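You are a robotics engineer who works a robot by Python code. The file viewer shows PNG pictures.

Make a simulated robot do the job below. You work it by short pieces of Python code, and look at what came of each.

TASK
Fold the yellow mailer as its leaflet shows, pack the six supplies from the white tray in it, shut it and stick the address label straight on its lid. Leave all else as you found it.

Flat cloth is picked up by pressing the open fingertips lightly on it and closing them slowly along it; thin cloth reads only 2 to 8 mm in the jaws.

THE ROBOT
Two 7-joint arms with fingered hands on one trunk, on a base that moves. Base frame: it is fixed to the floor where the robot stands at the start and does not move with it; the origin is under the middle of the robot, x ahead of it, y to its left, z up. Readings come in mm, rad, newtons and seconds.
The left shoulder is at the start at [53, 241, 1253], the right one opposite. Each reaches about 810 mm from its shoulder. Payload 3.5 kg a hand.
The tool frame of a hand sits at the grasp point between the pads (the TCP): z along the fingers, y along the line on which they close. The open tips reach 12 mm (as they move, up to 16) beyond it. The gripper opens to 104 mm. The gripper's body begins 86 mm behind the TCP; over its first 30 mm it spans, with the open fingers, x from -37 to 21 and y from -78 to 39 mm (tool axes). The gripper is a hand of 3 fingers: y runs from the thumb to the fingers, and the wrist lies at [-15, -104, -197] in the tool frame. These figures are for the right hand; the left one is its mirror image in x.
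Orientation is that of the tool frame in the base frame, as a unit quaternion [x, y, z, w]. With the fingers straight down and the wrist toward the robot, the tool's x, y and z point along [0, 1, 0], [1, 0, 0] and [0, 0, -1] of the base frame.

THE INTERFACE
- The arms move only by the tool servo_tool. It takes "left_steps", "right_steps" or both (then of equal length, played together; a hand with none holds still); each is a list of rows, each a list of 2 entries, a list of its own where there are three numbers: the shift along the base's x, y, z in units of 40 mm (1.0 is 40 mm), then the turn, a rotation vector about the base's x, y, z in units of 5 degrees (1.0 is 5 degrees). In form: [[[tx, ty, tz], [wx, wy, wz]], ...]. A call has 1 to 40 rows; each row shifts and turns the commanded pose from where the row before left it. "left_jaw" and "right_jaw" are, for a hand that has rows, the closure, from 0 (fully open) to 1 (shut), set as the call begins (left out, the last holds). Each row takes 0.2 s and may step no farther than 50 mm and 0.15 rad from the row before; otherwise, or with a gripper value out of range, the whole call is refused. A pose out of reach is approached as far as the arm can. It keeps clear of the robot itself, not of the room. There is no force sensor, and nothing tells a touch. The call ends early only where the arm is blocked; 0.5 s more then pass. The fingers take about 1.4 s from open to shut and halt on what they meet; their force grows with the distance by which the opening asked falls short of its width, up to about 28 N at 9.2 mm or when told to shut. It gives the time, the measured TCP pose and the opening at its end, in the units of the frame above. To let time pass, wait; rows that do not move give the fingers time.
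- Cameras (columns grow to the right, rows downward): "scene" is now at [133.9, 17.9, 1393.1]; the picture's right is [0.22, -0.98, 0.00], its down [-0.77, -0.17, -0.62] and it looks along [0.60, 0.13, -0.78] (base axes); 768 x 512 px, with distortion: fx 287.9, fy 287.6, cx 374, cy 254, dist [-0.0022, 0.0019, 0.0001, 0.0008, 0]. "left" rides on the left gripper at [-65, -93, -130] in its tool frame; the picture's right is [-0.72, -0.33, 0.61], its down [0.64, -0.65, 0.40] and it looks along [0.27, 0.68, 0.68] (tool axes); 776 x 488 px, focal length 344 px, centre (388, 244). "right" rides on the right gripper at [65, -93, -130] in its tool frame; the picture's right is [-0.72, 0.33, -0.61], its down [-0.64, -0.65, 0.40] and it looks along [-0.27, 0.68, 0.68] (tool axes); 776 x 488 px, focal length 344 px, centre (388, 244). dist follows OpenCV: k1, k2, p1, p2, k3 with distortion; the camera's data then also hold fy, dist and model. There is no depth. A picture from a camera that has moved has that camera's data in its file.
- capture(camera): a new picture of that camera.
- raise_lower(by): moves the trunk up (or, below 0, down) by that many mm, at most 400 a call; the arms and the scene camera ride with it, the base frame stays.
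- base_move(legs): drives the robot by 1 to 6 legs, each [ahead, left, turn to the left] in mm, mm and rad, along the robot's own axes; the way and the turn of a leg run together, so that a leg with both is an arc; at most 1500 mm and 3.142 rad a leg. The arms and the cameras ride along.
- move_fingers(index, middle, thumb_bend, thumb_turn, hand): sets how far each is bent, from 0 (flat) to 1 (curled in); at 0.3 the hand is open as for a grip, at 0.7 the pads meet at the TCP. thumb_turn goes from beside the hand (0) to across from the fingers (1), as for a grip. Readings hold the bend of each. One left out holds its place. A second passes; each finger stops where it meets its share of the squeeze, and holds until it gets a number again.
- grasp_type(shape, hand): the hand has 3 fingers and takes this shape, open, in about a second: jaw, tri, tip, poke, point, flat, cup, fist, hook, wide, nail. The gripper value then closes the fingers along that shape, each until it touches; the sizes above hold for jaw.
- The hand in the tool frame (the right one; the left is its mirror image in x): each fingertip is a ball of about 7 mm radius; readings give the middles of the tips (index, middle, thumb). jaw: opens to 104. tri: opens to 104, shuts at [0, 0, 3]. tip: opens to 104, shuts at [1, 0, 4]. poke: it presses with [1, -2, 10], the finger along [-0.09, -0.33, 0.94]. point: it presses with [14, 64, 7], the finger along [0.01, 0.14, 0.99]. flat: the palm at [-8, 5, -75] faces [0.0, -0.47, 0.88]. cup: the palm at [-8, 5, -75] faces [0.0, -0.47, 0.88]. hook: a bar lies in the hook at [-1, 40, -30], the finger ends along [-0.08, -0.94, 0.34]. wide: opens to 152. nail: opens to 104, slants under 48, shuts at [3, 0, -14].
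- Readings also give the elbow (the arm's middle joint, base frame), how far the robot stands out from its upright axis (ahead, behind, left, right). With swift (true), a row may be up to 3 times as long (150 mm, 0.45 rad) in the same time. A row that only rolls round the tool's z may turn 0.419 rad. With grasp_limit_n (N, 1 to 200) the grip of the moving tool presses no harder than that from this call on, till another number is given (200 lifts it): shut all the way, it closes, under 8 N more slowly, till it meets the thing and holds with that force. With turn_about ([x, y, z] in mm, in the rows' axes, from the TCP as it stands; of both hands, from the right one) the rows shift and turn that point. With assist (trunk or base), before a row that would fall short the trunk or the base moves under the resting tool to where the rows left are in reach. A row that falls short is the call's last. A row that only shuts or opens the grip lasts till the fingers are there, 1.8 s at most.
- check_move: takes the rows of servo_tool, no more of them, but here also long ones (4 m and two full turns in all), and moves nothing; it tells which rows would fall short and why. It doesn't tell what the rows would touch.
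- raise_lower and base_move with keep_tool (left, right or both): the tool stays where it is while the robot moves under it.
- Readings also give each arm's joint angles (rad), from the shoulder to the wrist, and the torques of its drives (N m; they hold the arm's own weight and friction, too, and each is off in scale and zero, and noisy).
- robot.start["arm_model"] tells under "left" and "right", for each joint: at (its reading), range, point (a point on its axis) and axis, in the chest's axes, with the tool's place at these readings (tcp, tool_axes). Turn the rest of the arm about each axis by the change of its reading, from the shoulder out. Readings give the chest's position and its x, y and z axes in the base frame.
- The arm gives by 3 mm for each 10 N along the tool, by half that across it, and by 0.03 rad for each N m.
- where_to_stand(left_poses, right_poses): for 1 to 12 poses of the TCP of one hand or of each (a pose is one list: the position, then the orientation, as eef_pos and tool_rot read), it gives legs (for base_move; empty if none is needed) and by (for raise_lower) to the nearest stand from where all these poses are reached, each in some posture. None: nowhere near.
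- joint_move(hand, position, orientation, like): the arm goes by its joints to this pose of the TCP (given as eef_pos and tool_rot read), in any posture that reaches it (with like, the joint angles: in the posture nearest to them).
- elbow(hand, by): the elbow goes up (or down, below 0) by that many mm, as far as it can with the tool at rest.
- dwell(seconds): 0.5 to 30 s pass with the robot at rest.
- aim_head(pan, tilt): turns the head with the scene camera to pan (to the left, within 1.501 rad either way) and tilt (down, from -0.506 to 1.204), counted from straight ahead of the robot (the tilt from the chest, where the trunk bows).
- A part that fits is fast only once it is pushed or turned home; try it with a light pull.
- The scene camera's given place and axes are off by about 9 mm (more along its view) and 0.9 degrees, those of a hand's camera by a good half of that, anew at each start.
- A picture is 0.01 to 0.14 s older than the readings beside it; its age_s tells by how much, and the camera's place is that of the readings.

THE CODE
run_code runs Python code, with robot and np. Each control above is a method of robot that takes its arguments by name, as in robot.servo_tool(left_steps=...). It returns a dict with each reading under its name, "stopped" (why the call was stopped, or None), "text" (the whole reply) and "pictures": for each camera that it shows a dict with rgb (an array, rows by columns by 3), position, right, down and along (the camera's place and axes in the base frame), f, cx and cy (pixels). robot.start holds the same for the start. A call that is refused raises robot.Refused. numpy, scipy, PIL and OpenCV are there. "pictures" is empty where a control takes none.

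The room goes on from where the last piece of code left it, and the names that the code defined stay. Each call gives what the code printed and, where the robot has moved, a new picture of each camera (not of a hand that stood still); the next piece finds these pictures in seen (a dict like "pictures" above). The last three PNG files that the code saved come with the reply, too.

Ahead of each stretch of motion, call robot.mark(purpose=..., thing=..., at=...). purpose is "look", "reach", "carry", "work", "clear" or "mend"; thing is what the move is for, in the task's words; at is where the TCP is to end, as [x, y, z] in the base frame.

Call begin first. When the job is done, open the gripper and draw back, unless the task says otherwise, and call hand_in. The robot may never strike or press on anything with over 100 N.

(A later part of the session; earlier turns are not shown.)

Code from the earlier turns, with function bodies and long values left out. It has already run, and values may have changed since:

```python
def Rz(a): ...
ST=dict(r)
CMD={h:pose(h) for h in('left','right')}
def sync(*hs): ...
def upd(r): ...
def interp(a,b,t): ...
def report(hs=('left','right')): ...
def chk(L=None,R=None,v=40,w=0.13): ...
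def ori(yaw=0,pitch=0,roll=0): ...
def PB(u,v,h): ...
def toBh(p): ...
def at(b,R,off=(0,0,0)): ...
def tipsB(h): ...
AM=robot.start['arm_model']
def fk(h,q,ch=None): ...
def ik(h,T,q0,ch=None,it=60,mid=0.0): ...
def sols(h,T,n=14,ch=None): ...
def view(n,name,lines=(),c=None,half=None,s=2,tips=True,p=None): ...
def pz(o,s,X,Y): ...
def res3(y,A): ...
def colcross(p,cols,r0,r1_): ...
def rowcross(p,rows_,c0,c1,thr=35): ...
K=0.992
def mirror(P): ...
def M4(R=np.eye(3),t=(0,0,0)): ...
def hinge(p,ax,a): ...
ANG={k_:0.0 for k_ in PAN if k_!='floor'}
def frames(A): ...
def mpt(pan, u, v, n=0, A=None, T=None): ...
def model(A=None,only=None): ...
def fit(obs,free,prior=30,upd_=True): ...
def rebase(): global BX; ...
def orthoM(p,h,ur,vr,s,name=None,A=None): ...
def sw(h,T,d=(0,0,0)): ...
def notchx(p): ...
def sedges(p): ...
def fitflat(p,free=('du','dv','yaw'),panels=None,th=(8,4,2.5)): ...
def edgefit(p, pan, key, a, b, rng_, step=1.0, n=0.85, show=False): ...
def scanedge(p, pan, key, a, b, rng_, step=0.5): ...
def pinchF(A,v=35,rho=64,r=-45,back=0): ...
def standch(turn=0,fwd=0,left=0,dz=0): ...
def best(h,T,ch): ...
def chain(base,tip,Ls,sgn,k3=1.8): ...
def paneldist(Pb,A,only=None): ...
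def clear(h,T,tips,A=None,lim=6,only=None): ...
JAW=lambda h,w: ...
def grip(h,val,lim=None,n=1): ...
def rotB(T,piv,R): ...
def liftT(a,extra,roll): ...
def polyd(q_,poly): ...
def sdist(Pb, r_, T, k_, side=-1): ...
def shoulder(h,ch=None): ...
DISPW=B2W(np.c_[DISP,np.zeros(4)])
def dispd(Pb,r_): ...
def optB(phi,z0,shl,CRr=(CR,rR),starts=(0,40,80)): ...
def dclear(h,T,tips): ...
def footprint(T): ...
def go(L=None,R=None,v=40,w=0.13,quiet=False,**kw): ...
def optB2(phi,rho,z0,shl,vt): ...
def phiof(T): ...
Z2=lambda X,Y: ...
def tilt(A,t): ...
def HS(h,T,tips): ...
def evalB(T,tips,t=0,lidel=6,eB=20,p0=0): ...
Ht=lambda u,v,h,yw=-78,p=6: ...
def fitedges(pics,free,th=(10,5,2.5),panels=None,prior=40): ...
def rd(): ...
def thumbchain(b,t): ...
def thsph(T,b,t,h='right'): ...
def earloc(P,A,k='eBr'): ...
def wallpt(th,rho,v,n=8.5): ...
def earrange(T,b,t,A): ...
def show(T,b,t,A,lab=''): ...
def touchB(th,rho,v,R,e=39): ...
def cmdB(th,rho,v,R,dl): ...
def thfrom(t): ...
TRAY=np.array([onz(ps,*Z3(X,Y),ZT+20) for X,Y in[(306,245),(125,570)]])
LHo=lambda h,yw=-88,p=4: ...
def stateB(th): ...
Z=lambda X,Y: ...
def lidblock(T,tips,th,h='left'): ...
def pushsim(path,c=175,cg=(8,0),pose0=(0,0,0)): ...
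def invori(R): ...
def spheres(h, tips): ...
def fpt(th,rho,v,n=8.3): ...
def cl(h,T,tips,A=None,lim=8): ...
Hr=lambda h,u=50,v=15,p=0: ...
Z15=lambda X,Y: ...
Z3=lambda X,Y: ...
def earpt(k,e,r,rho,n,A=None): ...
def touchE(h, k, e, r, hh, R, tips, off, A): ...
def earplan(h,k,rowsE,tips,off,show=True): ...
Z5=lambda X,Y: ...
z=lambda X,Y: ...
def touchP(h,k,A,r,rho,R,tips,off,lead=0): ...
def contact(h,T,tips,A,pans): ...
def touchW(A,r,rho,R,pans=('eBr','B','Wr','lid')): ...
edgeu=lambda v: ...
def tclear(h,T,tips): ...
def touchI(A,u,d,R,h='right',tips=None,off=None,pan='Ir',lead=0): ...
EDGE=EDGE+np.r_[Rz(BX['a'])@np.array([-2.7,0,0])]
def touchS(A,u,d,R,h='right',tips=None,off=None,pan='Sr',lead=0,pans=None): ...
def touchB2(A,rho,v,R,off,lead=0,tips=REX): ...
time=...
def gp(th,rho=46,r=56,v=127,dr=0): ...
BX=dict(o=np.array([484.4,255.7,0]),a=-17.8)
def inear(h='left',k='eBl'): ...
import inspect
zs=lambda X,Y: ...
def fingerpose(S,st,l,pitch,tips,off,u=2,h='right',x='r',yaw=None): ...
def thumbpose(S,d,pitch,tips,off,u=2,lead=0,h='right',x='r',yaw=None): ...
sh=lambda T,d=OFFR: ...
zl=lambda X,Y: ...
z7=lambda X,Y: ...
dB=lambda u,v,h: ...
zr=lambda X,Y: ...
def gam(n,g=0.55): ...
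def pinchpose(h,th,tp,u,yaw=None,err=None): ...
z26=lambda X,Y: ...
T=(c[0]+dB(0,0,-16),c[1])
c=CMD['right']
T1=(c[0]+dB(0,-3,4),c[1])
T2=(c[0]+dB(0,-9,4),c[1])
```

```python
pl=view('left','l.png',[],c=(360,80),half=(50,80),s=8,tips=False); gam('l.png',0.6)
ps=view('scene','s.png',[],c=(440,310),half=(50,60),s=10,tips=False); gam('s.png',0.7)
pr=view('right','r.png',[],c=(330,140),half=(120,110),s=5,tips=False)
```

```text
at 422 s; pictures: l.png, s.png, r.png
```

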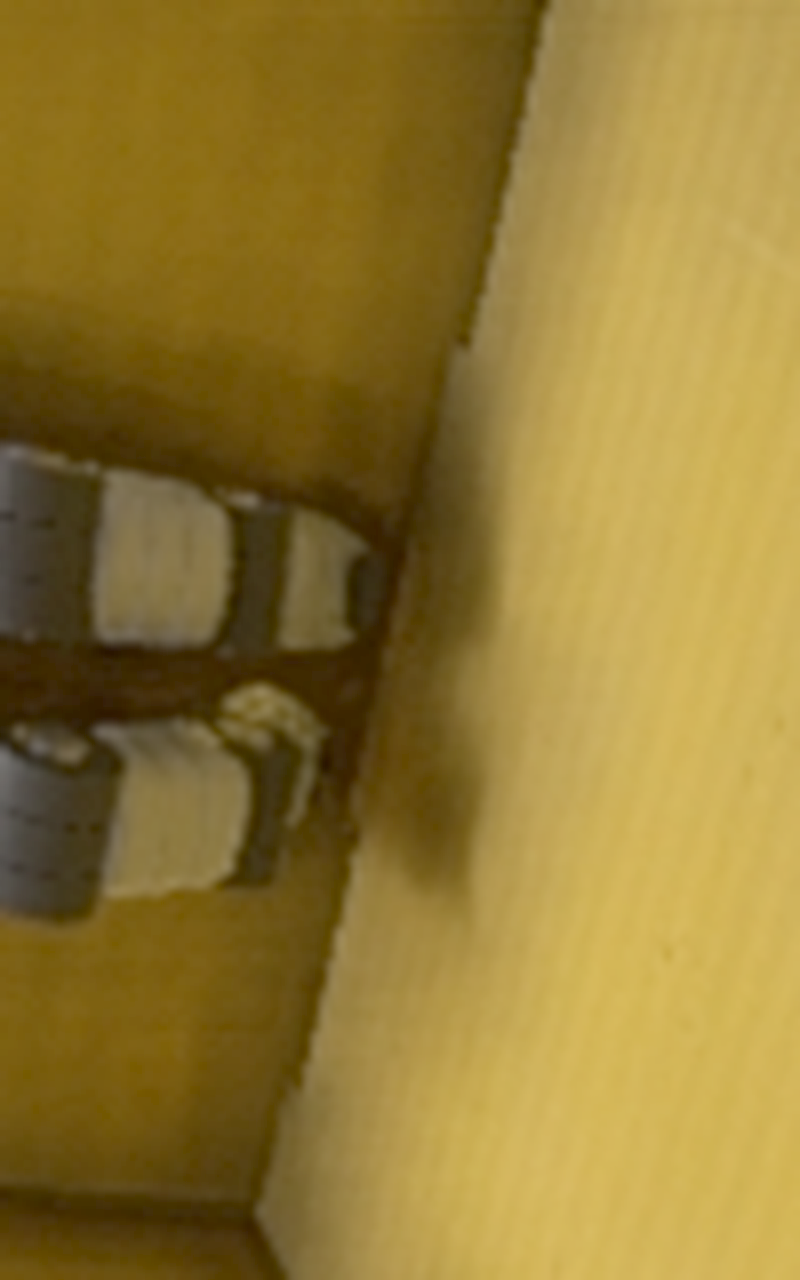

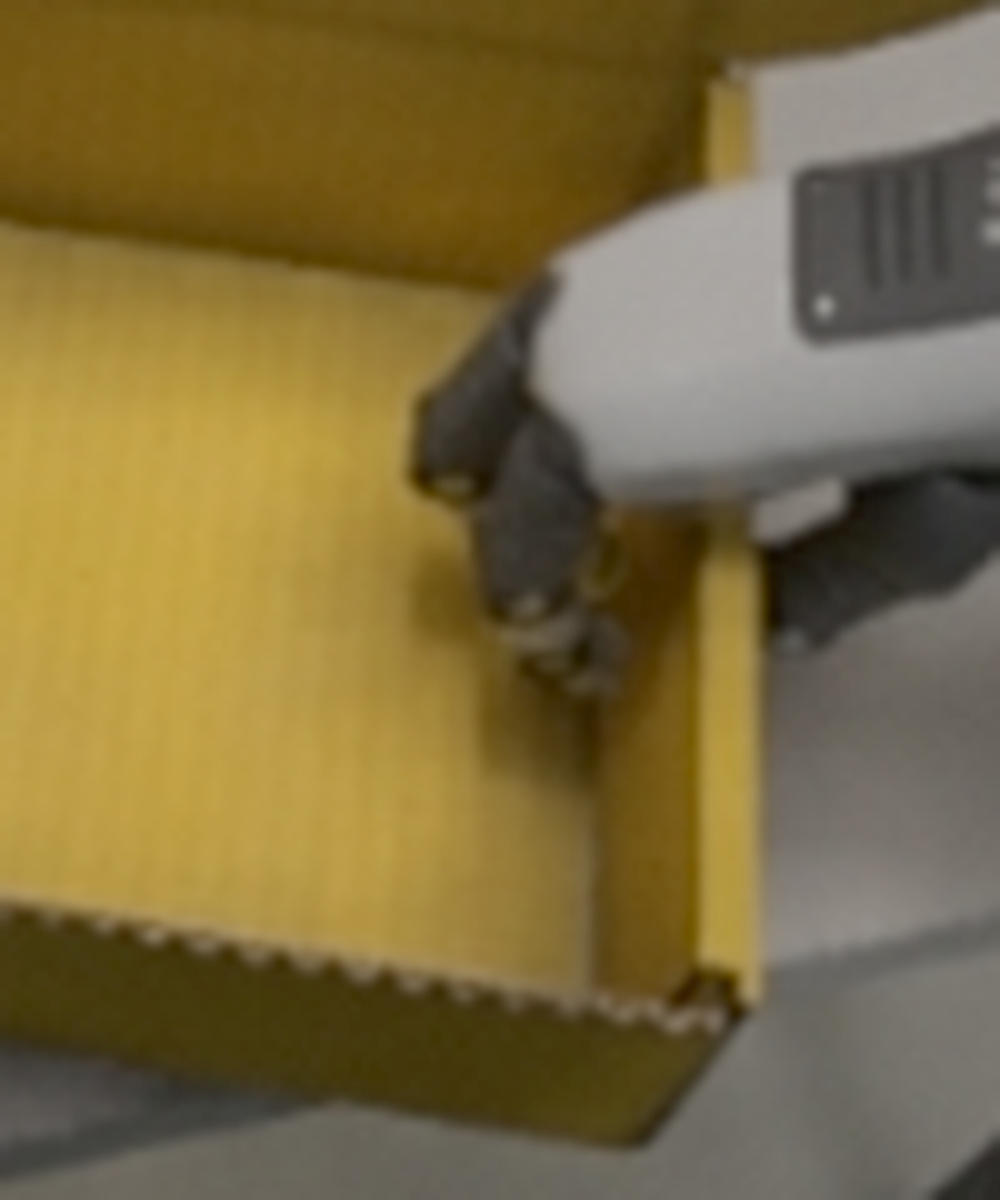

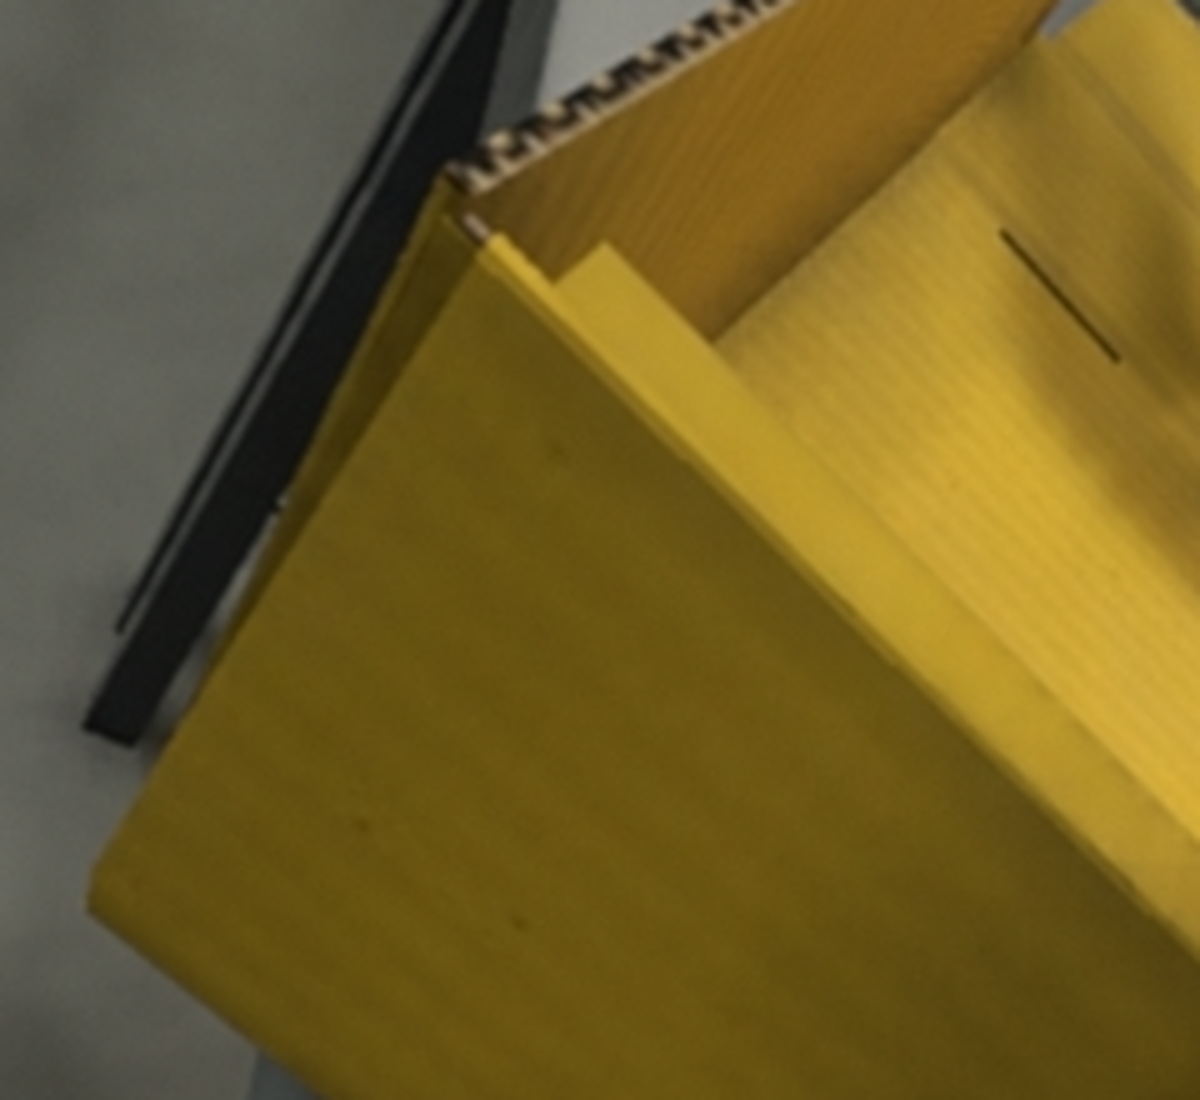

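```python
ps=view('scene','s.png',[],c=(370,250),half=(290,160),s=2.3,tips=False)
print(EDGE,TRAY,DISPW)
```

```text
[[400.09 651.84 821.7 ]
 [332.   -35.41 821.7 ]] [[741.24 511.11 841.7 ]
 [486.63 601.4  841.7 ]] [[ 621.02   -8.32    0.  ]
 [ 602.52 -128.66    0.  ]
 [ 753.79 -139.36    0.  ]
 [ 764.5   -22.95    0.  ]]
at 422 s; pictures: s.png
```

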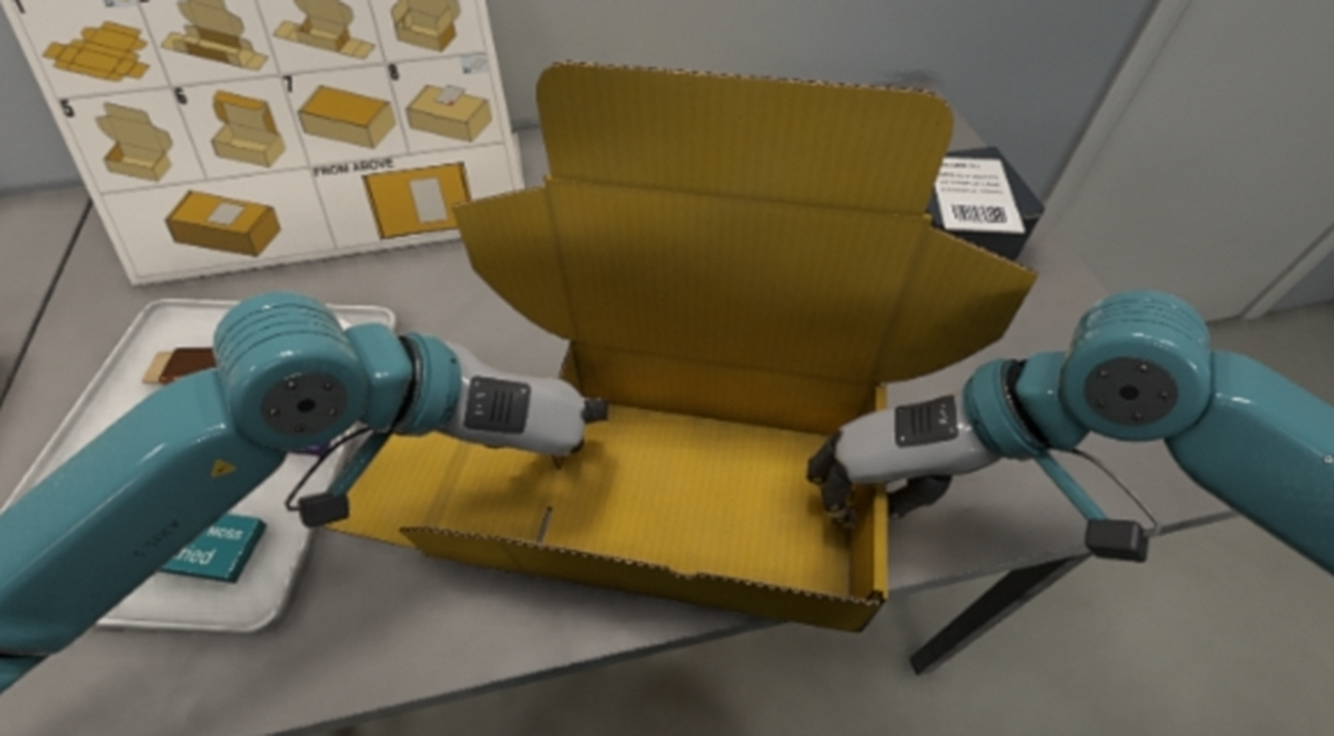

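```python
z23=lambda X,Y: pz((80,90),2.3,X,Y)
ANG.update(dv=-4,str=88,Ir=92,Sr=90)
obs=[(ps,z23(546,178),('lid',332,120)),(ps,z23(933,215),('lid',332,-120)),(ps,z23(453,209),('Wl',300,193.5)),(ps,z23(1037,273),('Wr',300,-193.5)),
(ps,z23(569,341),('B',168,128)),(ps,z23(882,601),('F',-168,-128)),(ps,z23(861,631),('floor',-85,-131)),(ps,z23(886,384),('Sr',86,-215)),
(ps,z23(400,529),('eFl',-149,208)),(ps,z23(325,526),('Il',-79,302)),(ps,z23(549,507),('floor',-27.5,124)),(ps,z23(888,597),('Sr',-86,-215))]
fit(obs,['du','dv','yaw','F','B','lid'],prior=100); rebase(); E=toBh(EDGE); print(tipsB('right'),tipsB('left'))
c=CMD['right']; cl_=CMD['left']
robot.mark(purpose='work',thing='tabs of the right inner wall',at=(c[0]+[0,0,-3.5]).tolist())
o=go(R=[(c[0]+[0,0,-3.5],c[1])],v=2)
print(ST['right_bend'],ST['right_fingertips'],ST['right_width'])
pl=view('left','l.png',[],c=(360,80),half=(50,80),s=8,tips=False); gam('l.png',0.6)
up=(cl_[0]+dB(-25,3,75),cl_[1])
robot.mark(purpose='clear',thing='left back ear',at=up[0].tolist())
o=go(L=[(cl_[0]+[0,0,2],cl_[1]),(cl_[0]+[0,0,3],cl_[1]),up],v=[5,5,25],left_jaw=0.65)
time.sleep(0.5)
ps=view('scene','s.png',model(),c=(370,250),half=(290,160),s=2.3)
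```

```text
{'du': 3.6, 'dv': -5.4, 'yaw': 0.7, 'F': 86.5, 'B': 89.0, 'lid': -0.3} res [1.6 2.  2.6 1.  0.3 0.1 1.3 1.4 0.8 2.7 1.1 0.8]
{'o': array([471.77, 293.12,   0.  ]), 'a': -27.64131510147505}
[[  -4.5 -118.9   20.2]
 [  14.1 -117.1   21.9]
 [   1.4 -137.7   21.9]] [[ 26.1 122.   40.1]
 [ 40.6 120.1  51. ]
 [ 30.  132.3  43.5]]
right [411.4 178.8 840.2] err [-2.7  1.  -0.7] rot err [-0.3  0.3 -0. ] w 11.6 q [0.553, 0.855, -0.749, 2.098, 1.23, -1.168, -0.539]
[0.69, 0.7, 0.67, 1.0] [[6.9, 9.8, 2.5], [-10.5, 11.0, 1.1], [0.4, -8.6, 0.6]] 11.6
left [531.7 403.4 944.4] err [0.2 1.2 0.7] rot err [ 0.   0.4 -0. ] w 35.6 q [0.599, 0.709, -0.602, 2.32, -2.096, 1.25, 2.274]
at 425 s; pictures: scene, right, left, l.png, s.png
```

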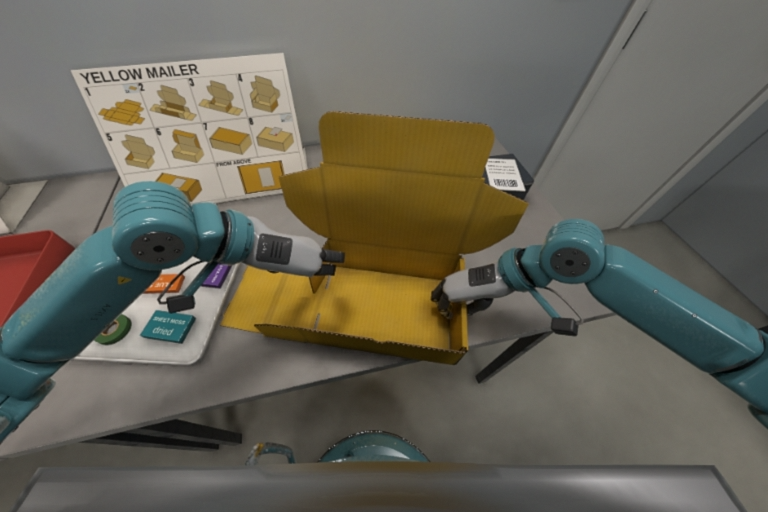

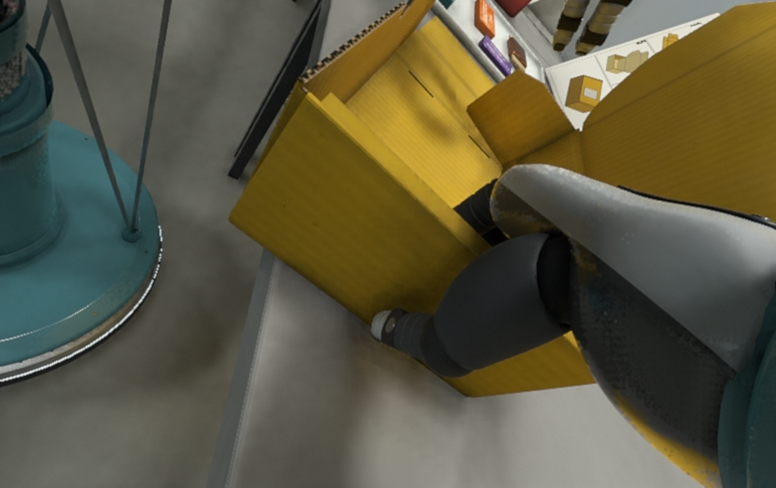

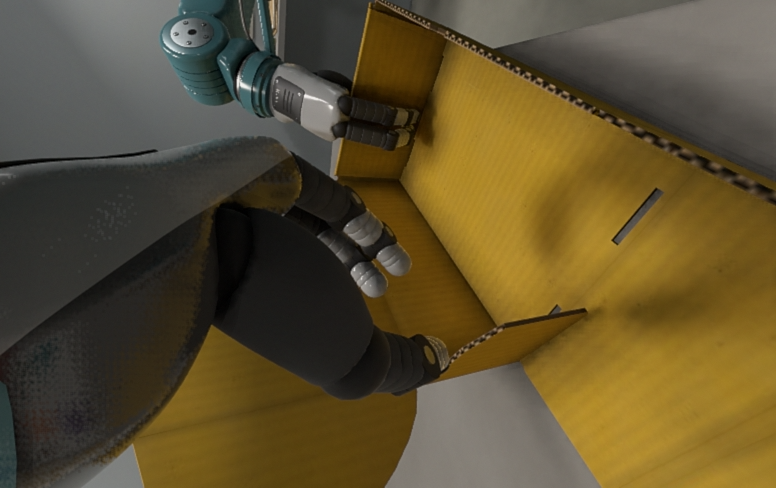

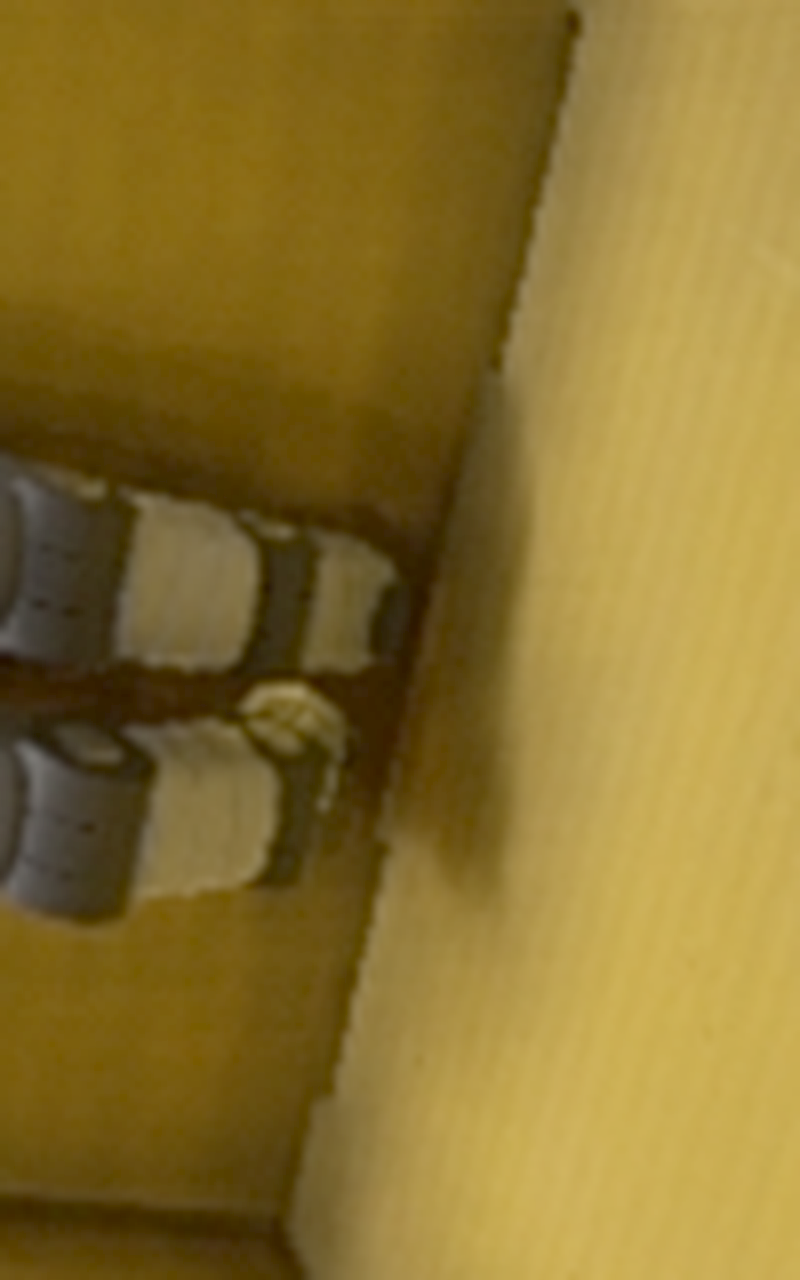

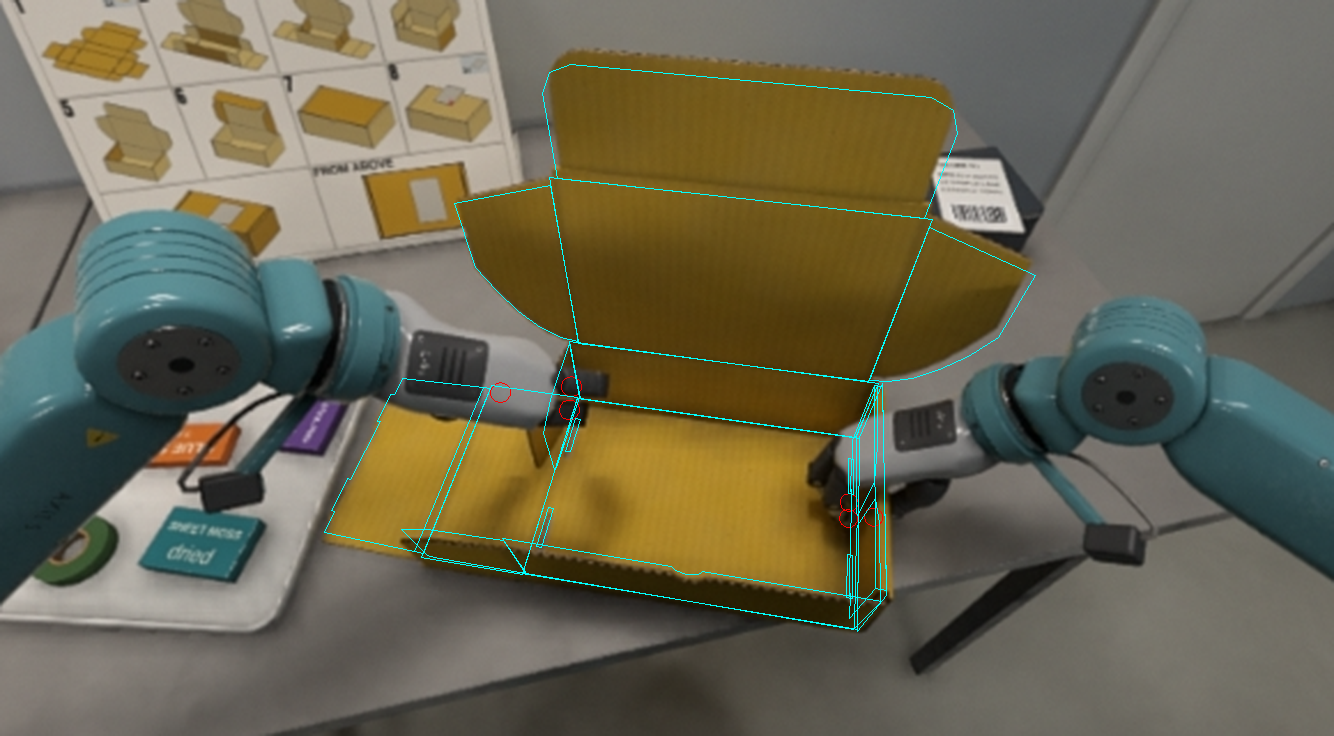

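```python
obs=[(ps,z23(549,167),('lid',332,120)),(ps,z23(929,204),('lid',332,-120)),(ps,z23(458,197),('Wl',300,193.5)),(ps,z23(1032,261),('Wr',300,-193.5)),
(ps,z23(886,604),('F',-168,-128)),(ps,z23(863,633),('floor',-85,-131)),(ps,z23(401,539),('eFl',-149,208)),(ps,z23(324,541),('Il',-79,302)),(ps,z23(549,511),('floor',-27.5,124)),(ps,z23(892,599),('Sr',-86,-215)),(ps,z23(538,467),('eBl',89,207))]
fit(obs,['du','dv','yaw','F','B','lid','eBl'],prior=100); rebase()
old=dict(BX); c=CMD['right']; pB=toBh(c[0]); Rrel=Rz(-BX['a'])@c[1]; print(pB,invori(c[1]))
def boxat(t,new): 
    return dict(o=old['o']*(1-t)+new['o']*t,a=old['a']*(1-t)+new['a']*t)
new=dict(o=np.array([484.,215,0]),a=-15.)
PR=[]
for t,dz in((0.0,2),(0.3,2.5),(0.65,2.5),(1,2.5),(1,-2.5)):
    BX=boxat(t,new); PR.append((PB(*(pB+[0,0,dz])),Rz(BX['a'])@Rrel))
BX=new; E=toBh(EDGE)
def eargp(e,r=58,rho=60,k='eFl'):
    A=dict(ANG); A[k]=e; return mpt(k,-(85+rho/K),128+r/K,A=A)
TL=at(eargp(0)+[-2,0,55],ori(-10,2,0))
PL=[None,interp(CMD['left'],TL,0.3),interp(CMD['left'],TL,0.65),TL,None]
for e,yw,p_,ro in((0,-10,2,0),(45,-45,4,5),(90,-88,6,10),(120,-113,10,15),(135,-126,12,15),(150,-138,14,15)):
    A=dict(ANG); A['eFl']=e; T=at(eargp(e),ori(yw,p_,ro)); print(e,toBh(T[0]).round(),cl('left',T,JAW('left',2),A,12),sw('left',T))
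o=chk(L=PL,R=PR,v=14,w=0.09)
if 'every row' in o['text']:
    robot.mark(purpose='carry',thing='the mailer',at=PR[-1][0].tolist())
    o=go(L=PL,R=PR,v=[3,14,14,14,3],w=0.09)
    time.sleep(0.5); print(ST['right_bend'],ST['right_fingertips'],ST['right_width'])
    ps=view('scene','s.png',model(),c=(420,240),half=(220,150),s=3)
    pl=view('left','l.png',model(),s=1.6)
else: BX=old
```

```text
{'du': -3.0, 'dv': -0.9, 'yaw': 0.9, 'F': 86.2, 'B': 85.0, 'lid': 0.3, 'eBl': 78.5} res [1.9 0.4 0.1 0.4 0.2 0.9 0.1 0.8 1.3 0.7 0.1]
{'o': array([468.7 , 293.67,   0.  ]), 'a': -26.758251487197498}
[   3.38 -128.04   19.2 ] (np.float64(88.4), np.float64(-0.0), np.float64(0.0))
0 [-88. 185.  61.] {'eFl': ('idx3', -1.4)} (234, array([-195.,  219.,  254.]))
45 [-47. 168.  63.] {'eFl': ('mid3', -0.1)} (266, array([-132.,  250.,  253.]))
90 [-30. 127.  65.] {'eFl': ('mid3', -0.4)} (333, array([-54., 250., 249.]))
120 [-38.  98.  64.] {'eFl': ('mid3', -1.6)} (372, array([-19., 238., 237.]))
135 [-47.  86.  63.] {'eFl': ('mid3', -2.1)} (401, array([  7., 222., 232.]))
150 [-59.  77.  63.] {'F': ('idx2', 1.4), 'eFl': ('mid3', -2.8)} (427, array([ 26., 203., 226.]))
left hand would fall short: row 9, 10, 11, 12, 13, 14, 15, 16, 17, 18, 19, 20, 21 (row 9: joint 4 at its end (1 is at the shoulder); short by 4.0 mm and 0.035 rad; the last pose is in reach with the trunk moved by 50.0 mm; with assist the robot looks for a place from which the rows are in reach)
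left fingertips at the last pose, as now bent (base frame): [[468.0, 400.0, 934.0], [474.0, 416.0, 934.0], [423.0, 427.0, 933.0]]
right fingertips at the last pose, as now bent (base frame): [[452.0, 101.0, 836.0], [466.0, 97.0, 838.0], [452.0, 82.0, 838.0]]
at 425 s; pictures: scene
```

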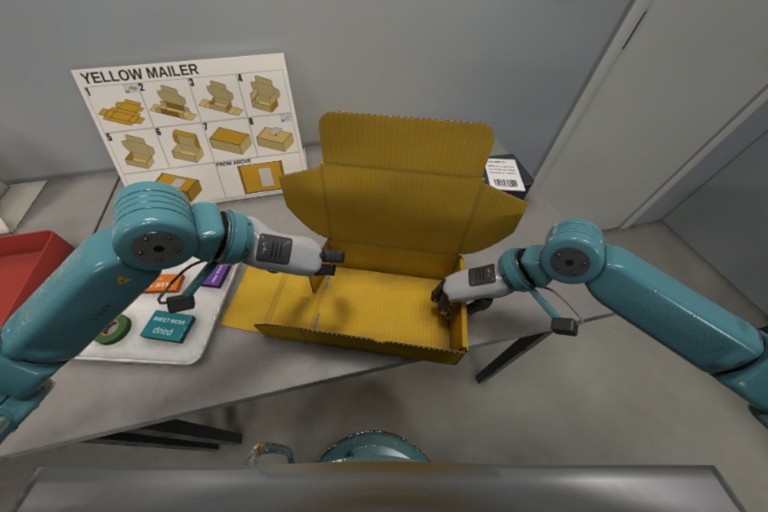

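```python
robot.mark(purpose='reach',thing='left front ear',at=TL[0].tolist())
c0=CMD['right']
o=upd(robot.raise_lower(by=90,keep_tool='both')); print(o['stopped']); report(); sync('left','right')
c=CMD['right']; BX=old; print(toBh(c[0]),toBh(c0[0]))
pB=toBh(c[0]); Rrel=Rz(-BX['a'])@c[1]
PR=[]
for t,dz in((0.0,2.5),(0.3,3),(0.65,3),(1,3),(1,-2.5)):
    BX=boxat(t,new); PR.append((PB(*(pB+[0,0,dz])),Rz(BX['a'])@Rrel))
BX=new; E=toBh(EDGE)
PL=[None,interp(CMD['left'],TL,0.3),interp(CMD['left'],TL,0.65),TL,None]
o=chk(L=PL,R=PR,v=14,w=0.09)
if 'every row' in o['text']:
    robot.mark(purpose='carry',thing='the mailer',at=PR[-1][0].tolist())
    o=go(L=PL,R=PR,v=[3,14,14,14,3],w=0.09)
    time.sleep(0.5); print(ST['right_bend'],ST['right_fingertips'],ST['right_width'])
    ps=view('scene','s.png',model(),c=(420,260),half=(200,140),s=3.3)
    pl=view('left','l.png',model(),s=1.6)
else: BX=old
```

```text
None
left [532.3 402.5 943.4] err [ 0.8  0.3 -0.3] rot err [ 0.1  0.5 -0.1] w 35.6 q [0.429, 0.689, -0.7, 2.093, -2.161, 1.019, 2.068]
right [412.6 177.5 839.4] err [-1.5 -0.3 -1.5] rot err [-0.4  0.3 -0. ] w 10.6 q [0.469, 0.754, -0.855, 1.798, 1.21, -1.007, -0.757]
[   2.21 -128.98   17.7 ] [   3.38 -128.04   19.2 ]
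left hand would fall short: row 12, 13, 14, 15, 16, 17, 18, 19, 20, 21 (row 12: joint 5, 7 at its end (1 is at the shoulder); short by 6.0 mm and 0.087 rad; another posture of the arm reaches the last pose; with assist the robot looks for a place from which the rows are in reach)
left fingertips at the last pose, as now bent (base frame): [[465.0, 400.0, 935.0], [471.0, 416.0, 935.0], [420.0, 427.0, 935.0]]
right fingertips at the last pose, as now bent (base frame): [[443.0, 101.0, 836.0], [465.0, 97.0, 839.0], [448.0, 81.0, 837.0]]
at 427 s; pictures: scene
```

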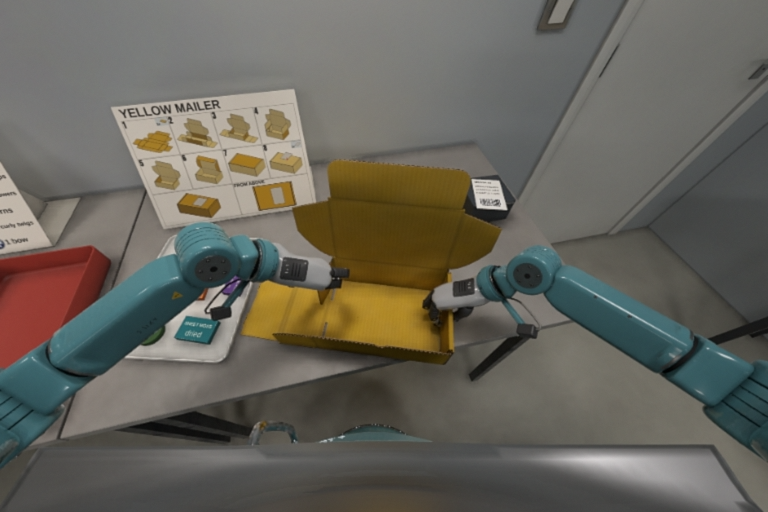

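```python
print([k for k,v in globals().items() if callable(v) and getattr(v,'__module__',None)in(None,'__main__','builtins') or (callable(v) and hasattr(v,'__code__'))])
print({k:(np.round(v,2).tolist() if not isinstance(v,str) else v) for k,v in AM['left'].items()})
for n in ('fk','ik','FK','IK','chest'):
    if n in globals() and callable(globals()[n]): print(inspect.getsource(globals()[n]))
```

```text
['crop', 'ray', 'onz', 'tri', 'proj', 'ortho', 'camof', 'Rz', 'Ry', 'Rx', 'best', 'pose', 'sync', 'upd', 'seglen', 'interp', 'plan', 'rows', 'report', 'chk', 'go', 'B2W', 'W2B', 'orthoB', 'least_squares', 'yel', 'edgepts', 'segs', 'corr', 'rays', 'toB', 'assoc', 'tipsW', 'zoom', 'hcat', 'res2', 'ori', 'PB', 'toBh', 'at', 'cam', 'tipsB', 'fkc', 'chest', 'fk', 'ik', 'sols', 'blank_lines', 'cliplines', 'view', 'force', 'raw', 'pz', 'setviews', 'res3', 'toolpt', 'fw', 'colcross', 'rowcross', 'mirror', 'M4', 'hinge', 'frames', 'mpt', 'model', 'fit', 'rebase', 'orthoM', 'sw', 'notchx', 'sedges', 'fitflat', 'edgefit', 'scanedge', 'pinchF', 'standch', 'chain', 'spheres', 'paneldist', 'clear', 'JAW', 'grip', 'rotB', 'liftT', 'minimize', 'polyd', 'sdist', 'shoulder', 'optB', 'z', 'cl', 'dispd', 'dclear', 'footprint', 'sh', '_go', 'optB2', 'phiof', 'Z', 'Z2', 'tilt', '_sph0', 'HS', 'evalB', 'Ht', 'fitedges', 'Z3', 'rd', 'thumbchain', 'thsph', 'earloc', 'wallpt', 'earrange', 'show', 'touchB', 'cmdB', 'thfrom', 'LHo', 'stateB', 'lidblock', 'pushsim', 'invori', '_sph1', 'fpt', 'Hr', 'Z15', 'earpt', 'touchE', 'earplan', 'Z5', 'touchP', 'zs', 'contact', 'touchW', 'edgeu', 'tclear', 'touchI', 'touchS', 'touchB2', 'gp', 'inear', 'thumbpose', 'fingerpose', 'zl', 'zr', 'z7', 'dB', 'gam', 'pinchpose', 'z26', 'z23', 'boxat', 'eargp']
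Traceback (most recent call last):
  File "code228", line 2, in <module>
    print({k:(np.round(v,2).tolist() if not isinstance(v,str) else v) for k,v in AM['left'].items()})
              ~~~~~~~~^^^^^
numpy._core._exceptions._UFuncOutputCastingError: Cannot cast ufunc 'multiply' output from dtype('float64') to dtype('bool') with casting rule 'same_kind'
at 427 s; pictures: none, as the robot has not moved
```

```python
BX=new
def track(h,Ts,q0=None,n=4,show=True):
    q=np.array(ST[h+'_joint angles'] if q0 is None else q0); lo,hi=np.array(AM[h]['range']).T; prev=fk(h,q)[:2]; worst=0
    for T in Ts:
        for k in range(1,n+1): q,e=ik(h,interp(prev,T,k/n),q,mid=0.3,it=40); worst=max(worst,e)
        prev=T
        if show: print('  ',toBh(T[0]).round(),q.round(2),'e',round(e,3),'margin',np.minimum(q-lo,hi-q).min().round(2),'elbow',toBh(fk(h,q)[2][3]).round())
    return q,worst
for yw,p_,ro in((-10,2,0),(-20,2,0),(-20,2,-15),(-20,10,-20),(-10,10,-25),(-30,5,0),(0,10,-30)):
    T=at(eargp(0)+[0,0,40],ori(yw,p_,ro)); print(yw,p_,ro,sw('left',T)); track('left',[T],n=10)
for e,yw,p_,ro in((0,-10,2,0),(90,-88,6,10),(150,-138,14,15)):
    T=at(eargp(e),ori(yw,p_,ro)); print(e)
    for s in sols('left',T,8): print('   ',s[0].round(2),round(s[1],2),s[2].round())
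BX=old
```

```text
-10 2 0 (275, array([-195.,  219.,  294.]))
   [-88. 185. 101.] [-0.28 -0.05 -0.11  2.38 -2.86  1.34  3.  ] e 0.339 margin 0.0 elbow [-441.  336.  172.]
-20 2 0 (272, array([-187.,  237.,  294.]))
   [-88. 185. 101.] [-0.2   0.04 -0.19  2.36 -2.86  1.41  3.  ] e 0.24 margin 0.0 elbow [-417.  360.  167.]
-20 2 -15 (275, array([-170.,  284.,  283.]))
   [-88. 185. 101.] [-0.22 -0.11 -0.12  2.35 -2.86  1.45  3.  ] e 0.053 margin 0.0 elbow [-424.  317.  170.]
-20 10 -20 (275, array([-186.,  307.,  260.]))
   [-88. 185. 101.] [-0.32 -0.25 -0.02  2.36 -2.76  1.32  2.79] e 0.0 margin 0.1 elbow [-454.  280.  185.]
-10 10 -25 (272, array([-202.,  303.,  252.]))
   [-88. 185. 101.] [-0.4  -0.34  0.01  2.37 -2.79  1.22  2.85] e 0.0 margin 0.06 elbow [-473.  256.  199.]
-30 5 0 (269, array([-185.,  258.,  288.]))
   [-88. 185. 101.] [-0.17  0.13 -0.28  2.37 -2.86  1.37  3.  ] e 0.128 margin 0.0 elbow [-407.  386.  167.]
0 10 -30 (271, array([-219.,  296.,  243.]))
   [-88. 185. 101.] [-0.48 -0.4  -0.    2.38 -2.81  1.08  2.93] e 0.0 margin 0.0 elbow [-492.  240.  214.]
0
    [ 0.53  0.61 -1.32  2.25 -0.06 -1.54  1.27] 0.26 [-235.  495.  233.]
    [ 0.1   0.41 -0.86  2.25 -0.21 -1.48  0.81] 0.26 [-335.  450.  180.]
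90
    [ 0.97  0.66 -1.48  1.87  1.04 -0.65 -0.35] 0.65 [-156.  505.  309.]
    [ 0.35  0.35 -0.64  1.87 -2.27  1.21  2.32] 0.59 [-259.  433.  193.]
    [ 1.42  0.59 -2.06  1.87 -2.29  0.32 -2.98] 0.02 [-103.  485.  394.]
    [ 0.13 -0.4   0.04  1.87  0.35 -1.71 -1.51] 0.0 [-327.  233.  189.]
150
    [ 1.21  0.39 -1.73  1.39 -0.9   0.89  1.27] 0.79 [-100.  426.  338.]
    [ 0.92  0.37 -1.29  1.39 -1.31  1.14  1.42] 0.77 [-137.  424.  279.]
at 427 s; pictures: none, as the robot has not moved
```

```python
BX=new; E=toBh(EDGE)
EROW=((0,-16,10,-24),(22,-30,9,-19),(45,-48,8,-12),(68,-68,7,-4),(90,-88,6,4),(110,-105,8,10),(125,-118,10,13),(138,-128,12,15),(150,-138,14,15))
R0=ori(*EROW[0][1:]); TL=(PB(*eargp(0))-R0[:,2]*48,R0)
PL=[None,interp(CMD['left'],TL,0.3),interp(CMD['left'],TL,0.65),TL,None]
PE=[at(eargp(e),ori(yw,p_,ro)) for e,yw,p_,ro in EROW]
print(cl('left',TL,JAW('left',36),dict(ANG),30))
chk(L=[TL]+PE,v=30,w=0.13)
o=chk(L=PL,R=PR,v=14,w=0.09)
if 'every row' in o['text']:
    robot.mark(purpose='carry',thing='the mailer',at=PR[-1][0].tolist())
    o=go(L=PL,R=PR,v=[3,14,14,14,3],w=0.09)
    time.sleep(0.5); print(ST['right_bend'],ST['right_fingertips'],ST['right_width'])
    ps=view('scene','s.png',model(),c=(420,260),half=(200,140),s=3.3)
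    pl=view('left','l.png',model(),s=1.6)
else: BX=old
```

```text
{'eFl': ('idx3', 29.6)}
every row is in reach
left fingertips at the last pose, as now bent (base frame): [[420.0, 297.0, 886.0], [430.0, 283.0, 890.0], [468.0, 315.0, 876.0]]
every row is in reach
left fingertips at the last pose, as now bent (base frame): [[468.0, 417.0, 930.0], [476.0, 430.0, 923.0], [427.0, 448.0, 919.0]]
right fingertips at the last pose, as now bent (base frame): [[443.0, 101.0, 836.0], [465.0, 97.0, 839.0], [448.0, 81.0, 837.0]]
left [448.8 436.4 925.5] err [-1.4 -0.8 -0.1] rot err [0.5 0.1 0.2] w 35.6 q [-0.339, -0.051, -0.028, 2.367, -2.662, 1.229, 3.016]
right [453.1  88.6 840. ] err [ 0.3 -1.2  3.1] rot err [-0.  -0.3  0.1] w 9.6 q [0.653, 0.702, -0.817, 1.365, 1.515, -1.21, -1.325]
[0.7, 0.71, 0.67, 1.0] [[3.7, 8.7, 3.1], [-10.8, 9.0, -0.6], [-0.4, -10.7, 2.1]] 9.6
at 432 s; pictures: scene, right, left, s.png, l.png
```

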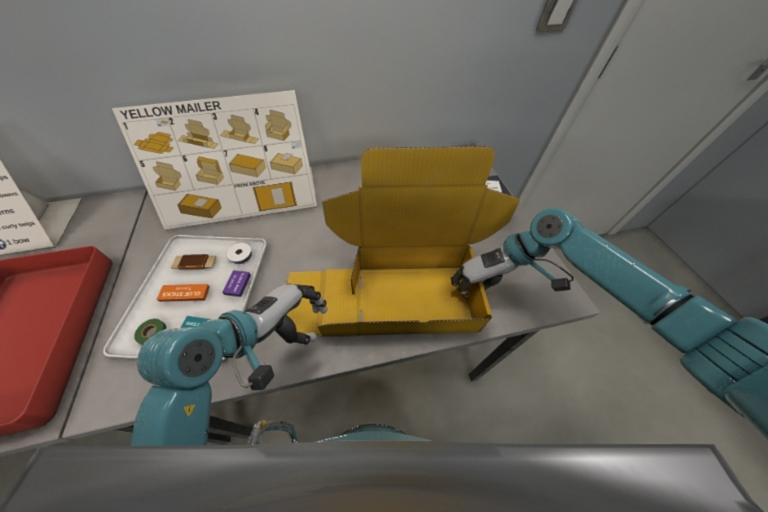

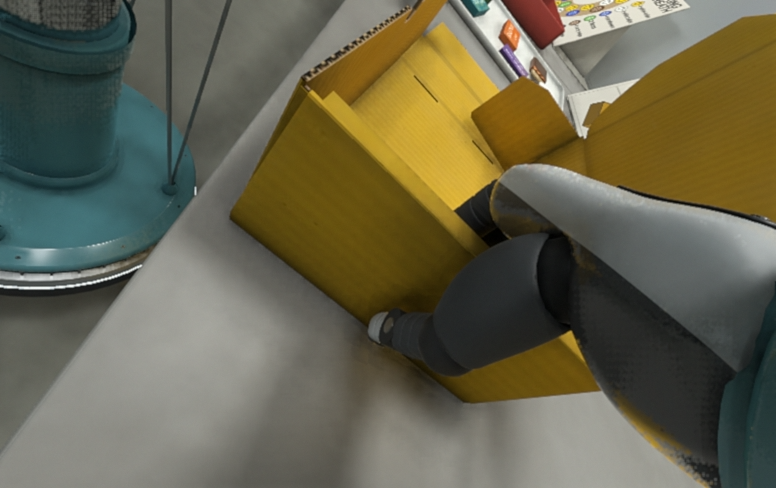

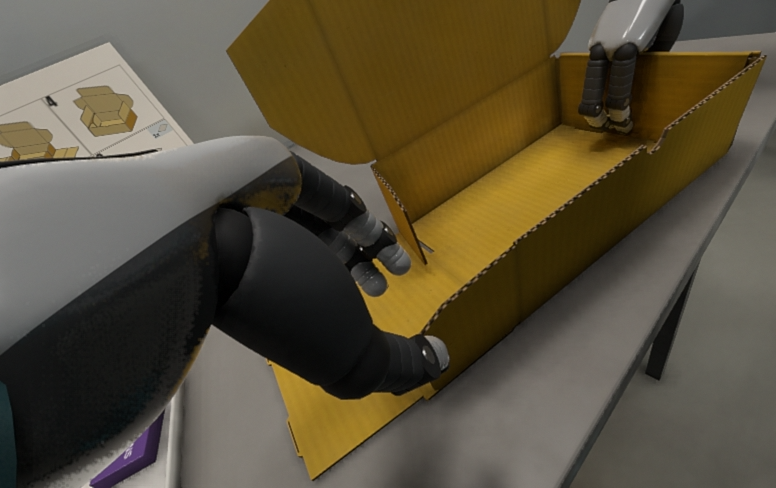

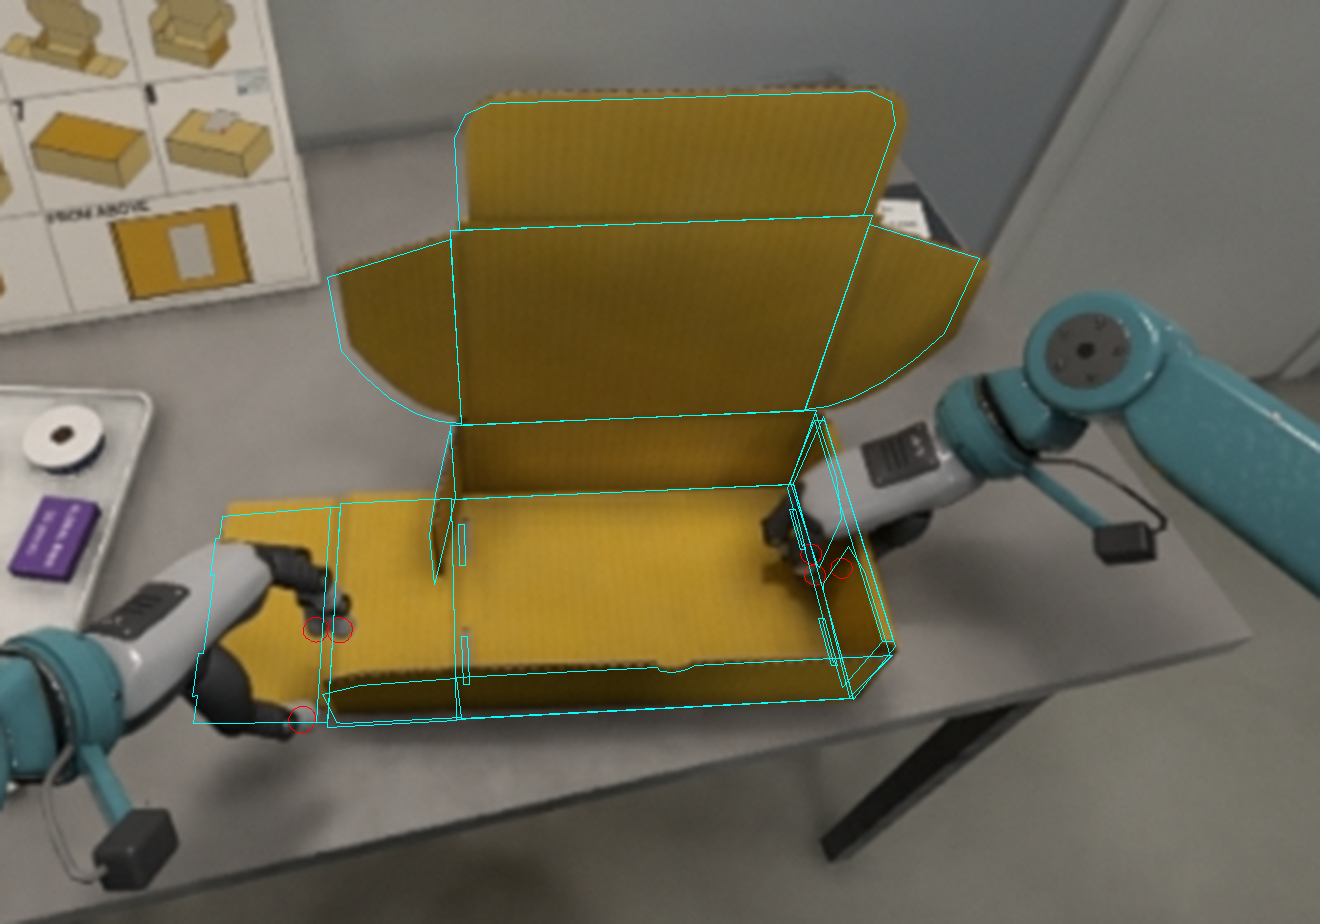

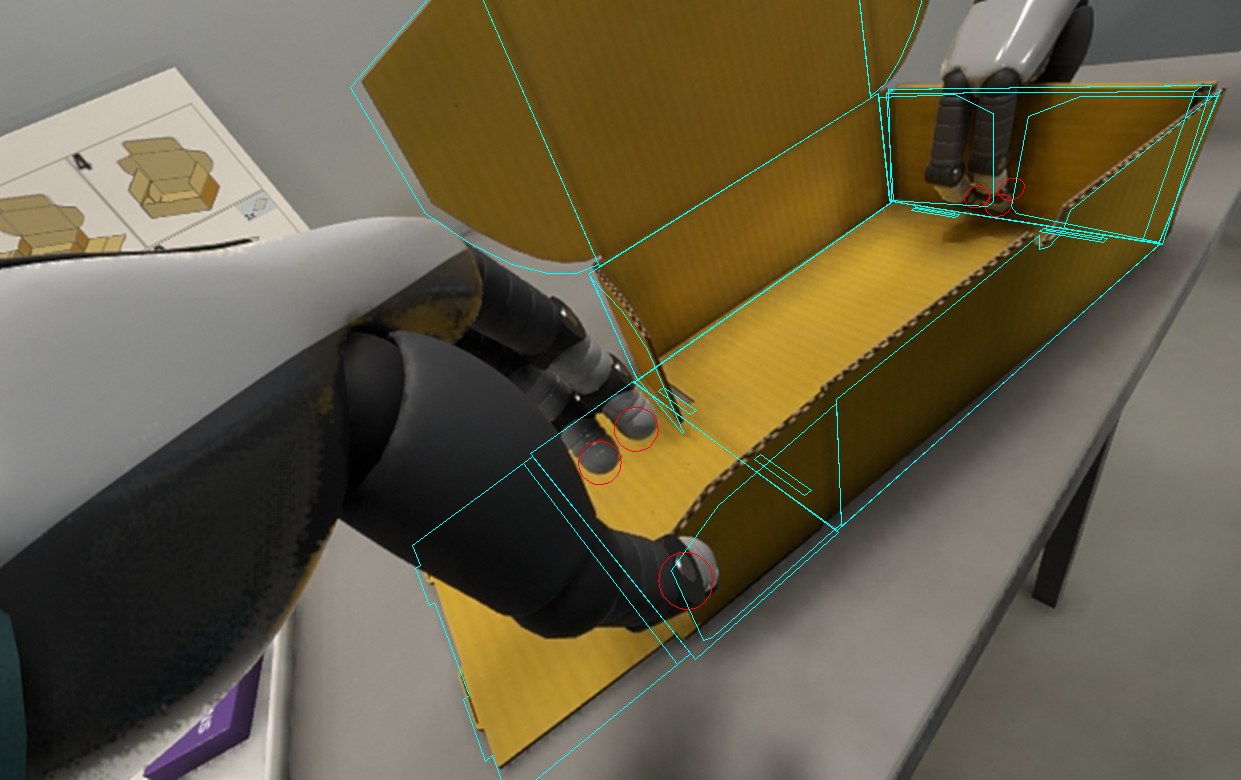

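```python
z33=lambda X,Y: pz((220,120),3.3,X,Y); z16=lambda X,Y: pz((0,0),1.6,X,Y)
obs=[(ps,z33(462,222),('lid',332,120)),(ps,z33(883,212),('lid',332,-120)),(ps,z33(339,268),('Wl',300,193.5)),(ps,z33(989,258),('Wr',300,-193.5)),
(ps,z33(897,652),('F',-168,-128)),(ps,z33(857,697),('floor',-85,-131)),(ps,z33(322,681),('eFl',-149,208)),(ps,z33(229,503),('Il',79,302)),(ps,z33(466,628),('floor',-27.5,124)),(ps,z33(465,517),('floor',62,124)),
(pl,z16(498,768),('Il',-79,302)),(pl,z16(686,636),('Sl',-86,215)),(pl,z16(363,80),('Wl',300,193.5)),(pl,z16(1226,89),('F',-168,-128)),(pl,z16(1165,241),('floor',-85,-131)),(pl,z16(682,424),('eBl',88,205)),(pl,z16(676,530),('eFl',-149,208)),(pl,z16(594,263),('B',168,128)),(pl,z16(1033,231),('F',-168,10.7))]
fit(obs,['du','dv','yaw','F','B','lid','eBl','tr','dh','tp'],prior=100)
view('left','l.png',model(),s=1.6,p=pl); view('scene','s.png',model(),c=(420,260),half=(200,140),s=3.3,p=ps)
print(mpt('Il',0,302),mpt('floor',0,-131))
```

```text
{'du': 3.0, 'dv': -4.1, 'yaw': -1.4, 'F': 85.3, 'B': 85.8, 'lid': -1.0, 'eBl': 78.6, 'tr': 0.5, 'dh': -0.9, 'tp': 0.8} res [1.1 0.5 1.4 0.6 0.8 0.2 1.4 0.9 1.2 1.3 1.3 0.9 0.7 1.2 1.4 0.1 9.8 1.3 2.1]
[ 10.22 295.36   3.73] [  -0.1  -134.04    0.08]
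at 432 s; pictures: l.png, s.png
```

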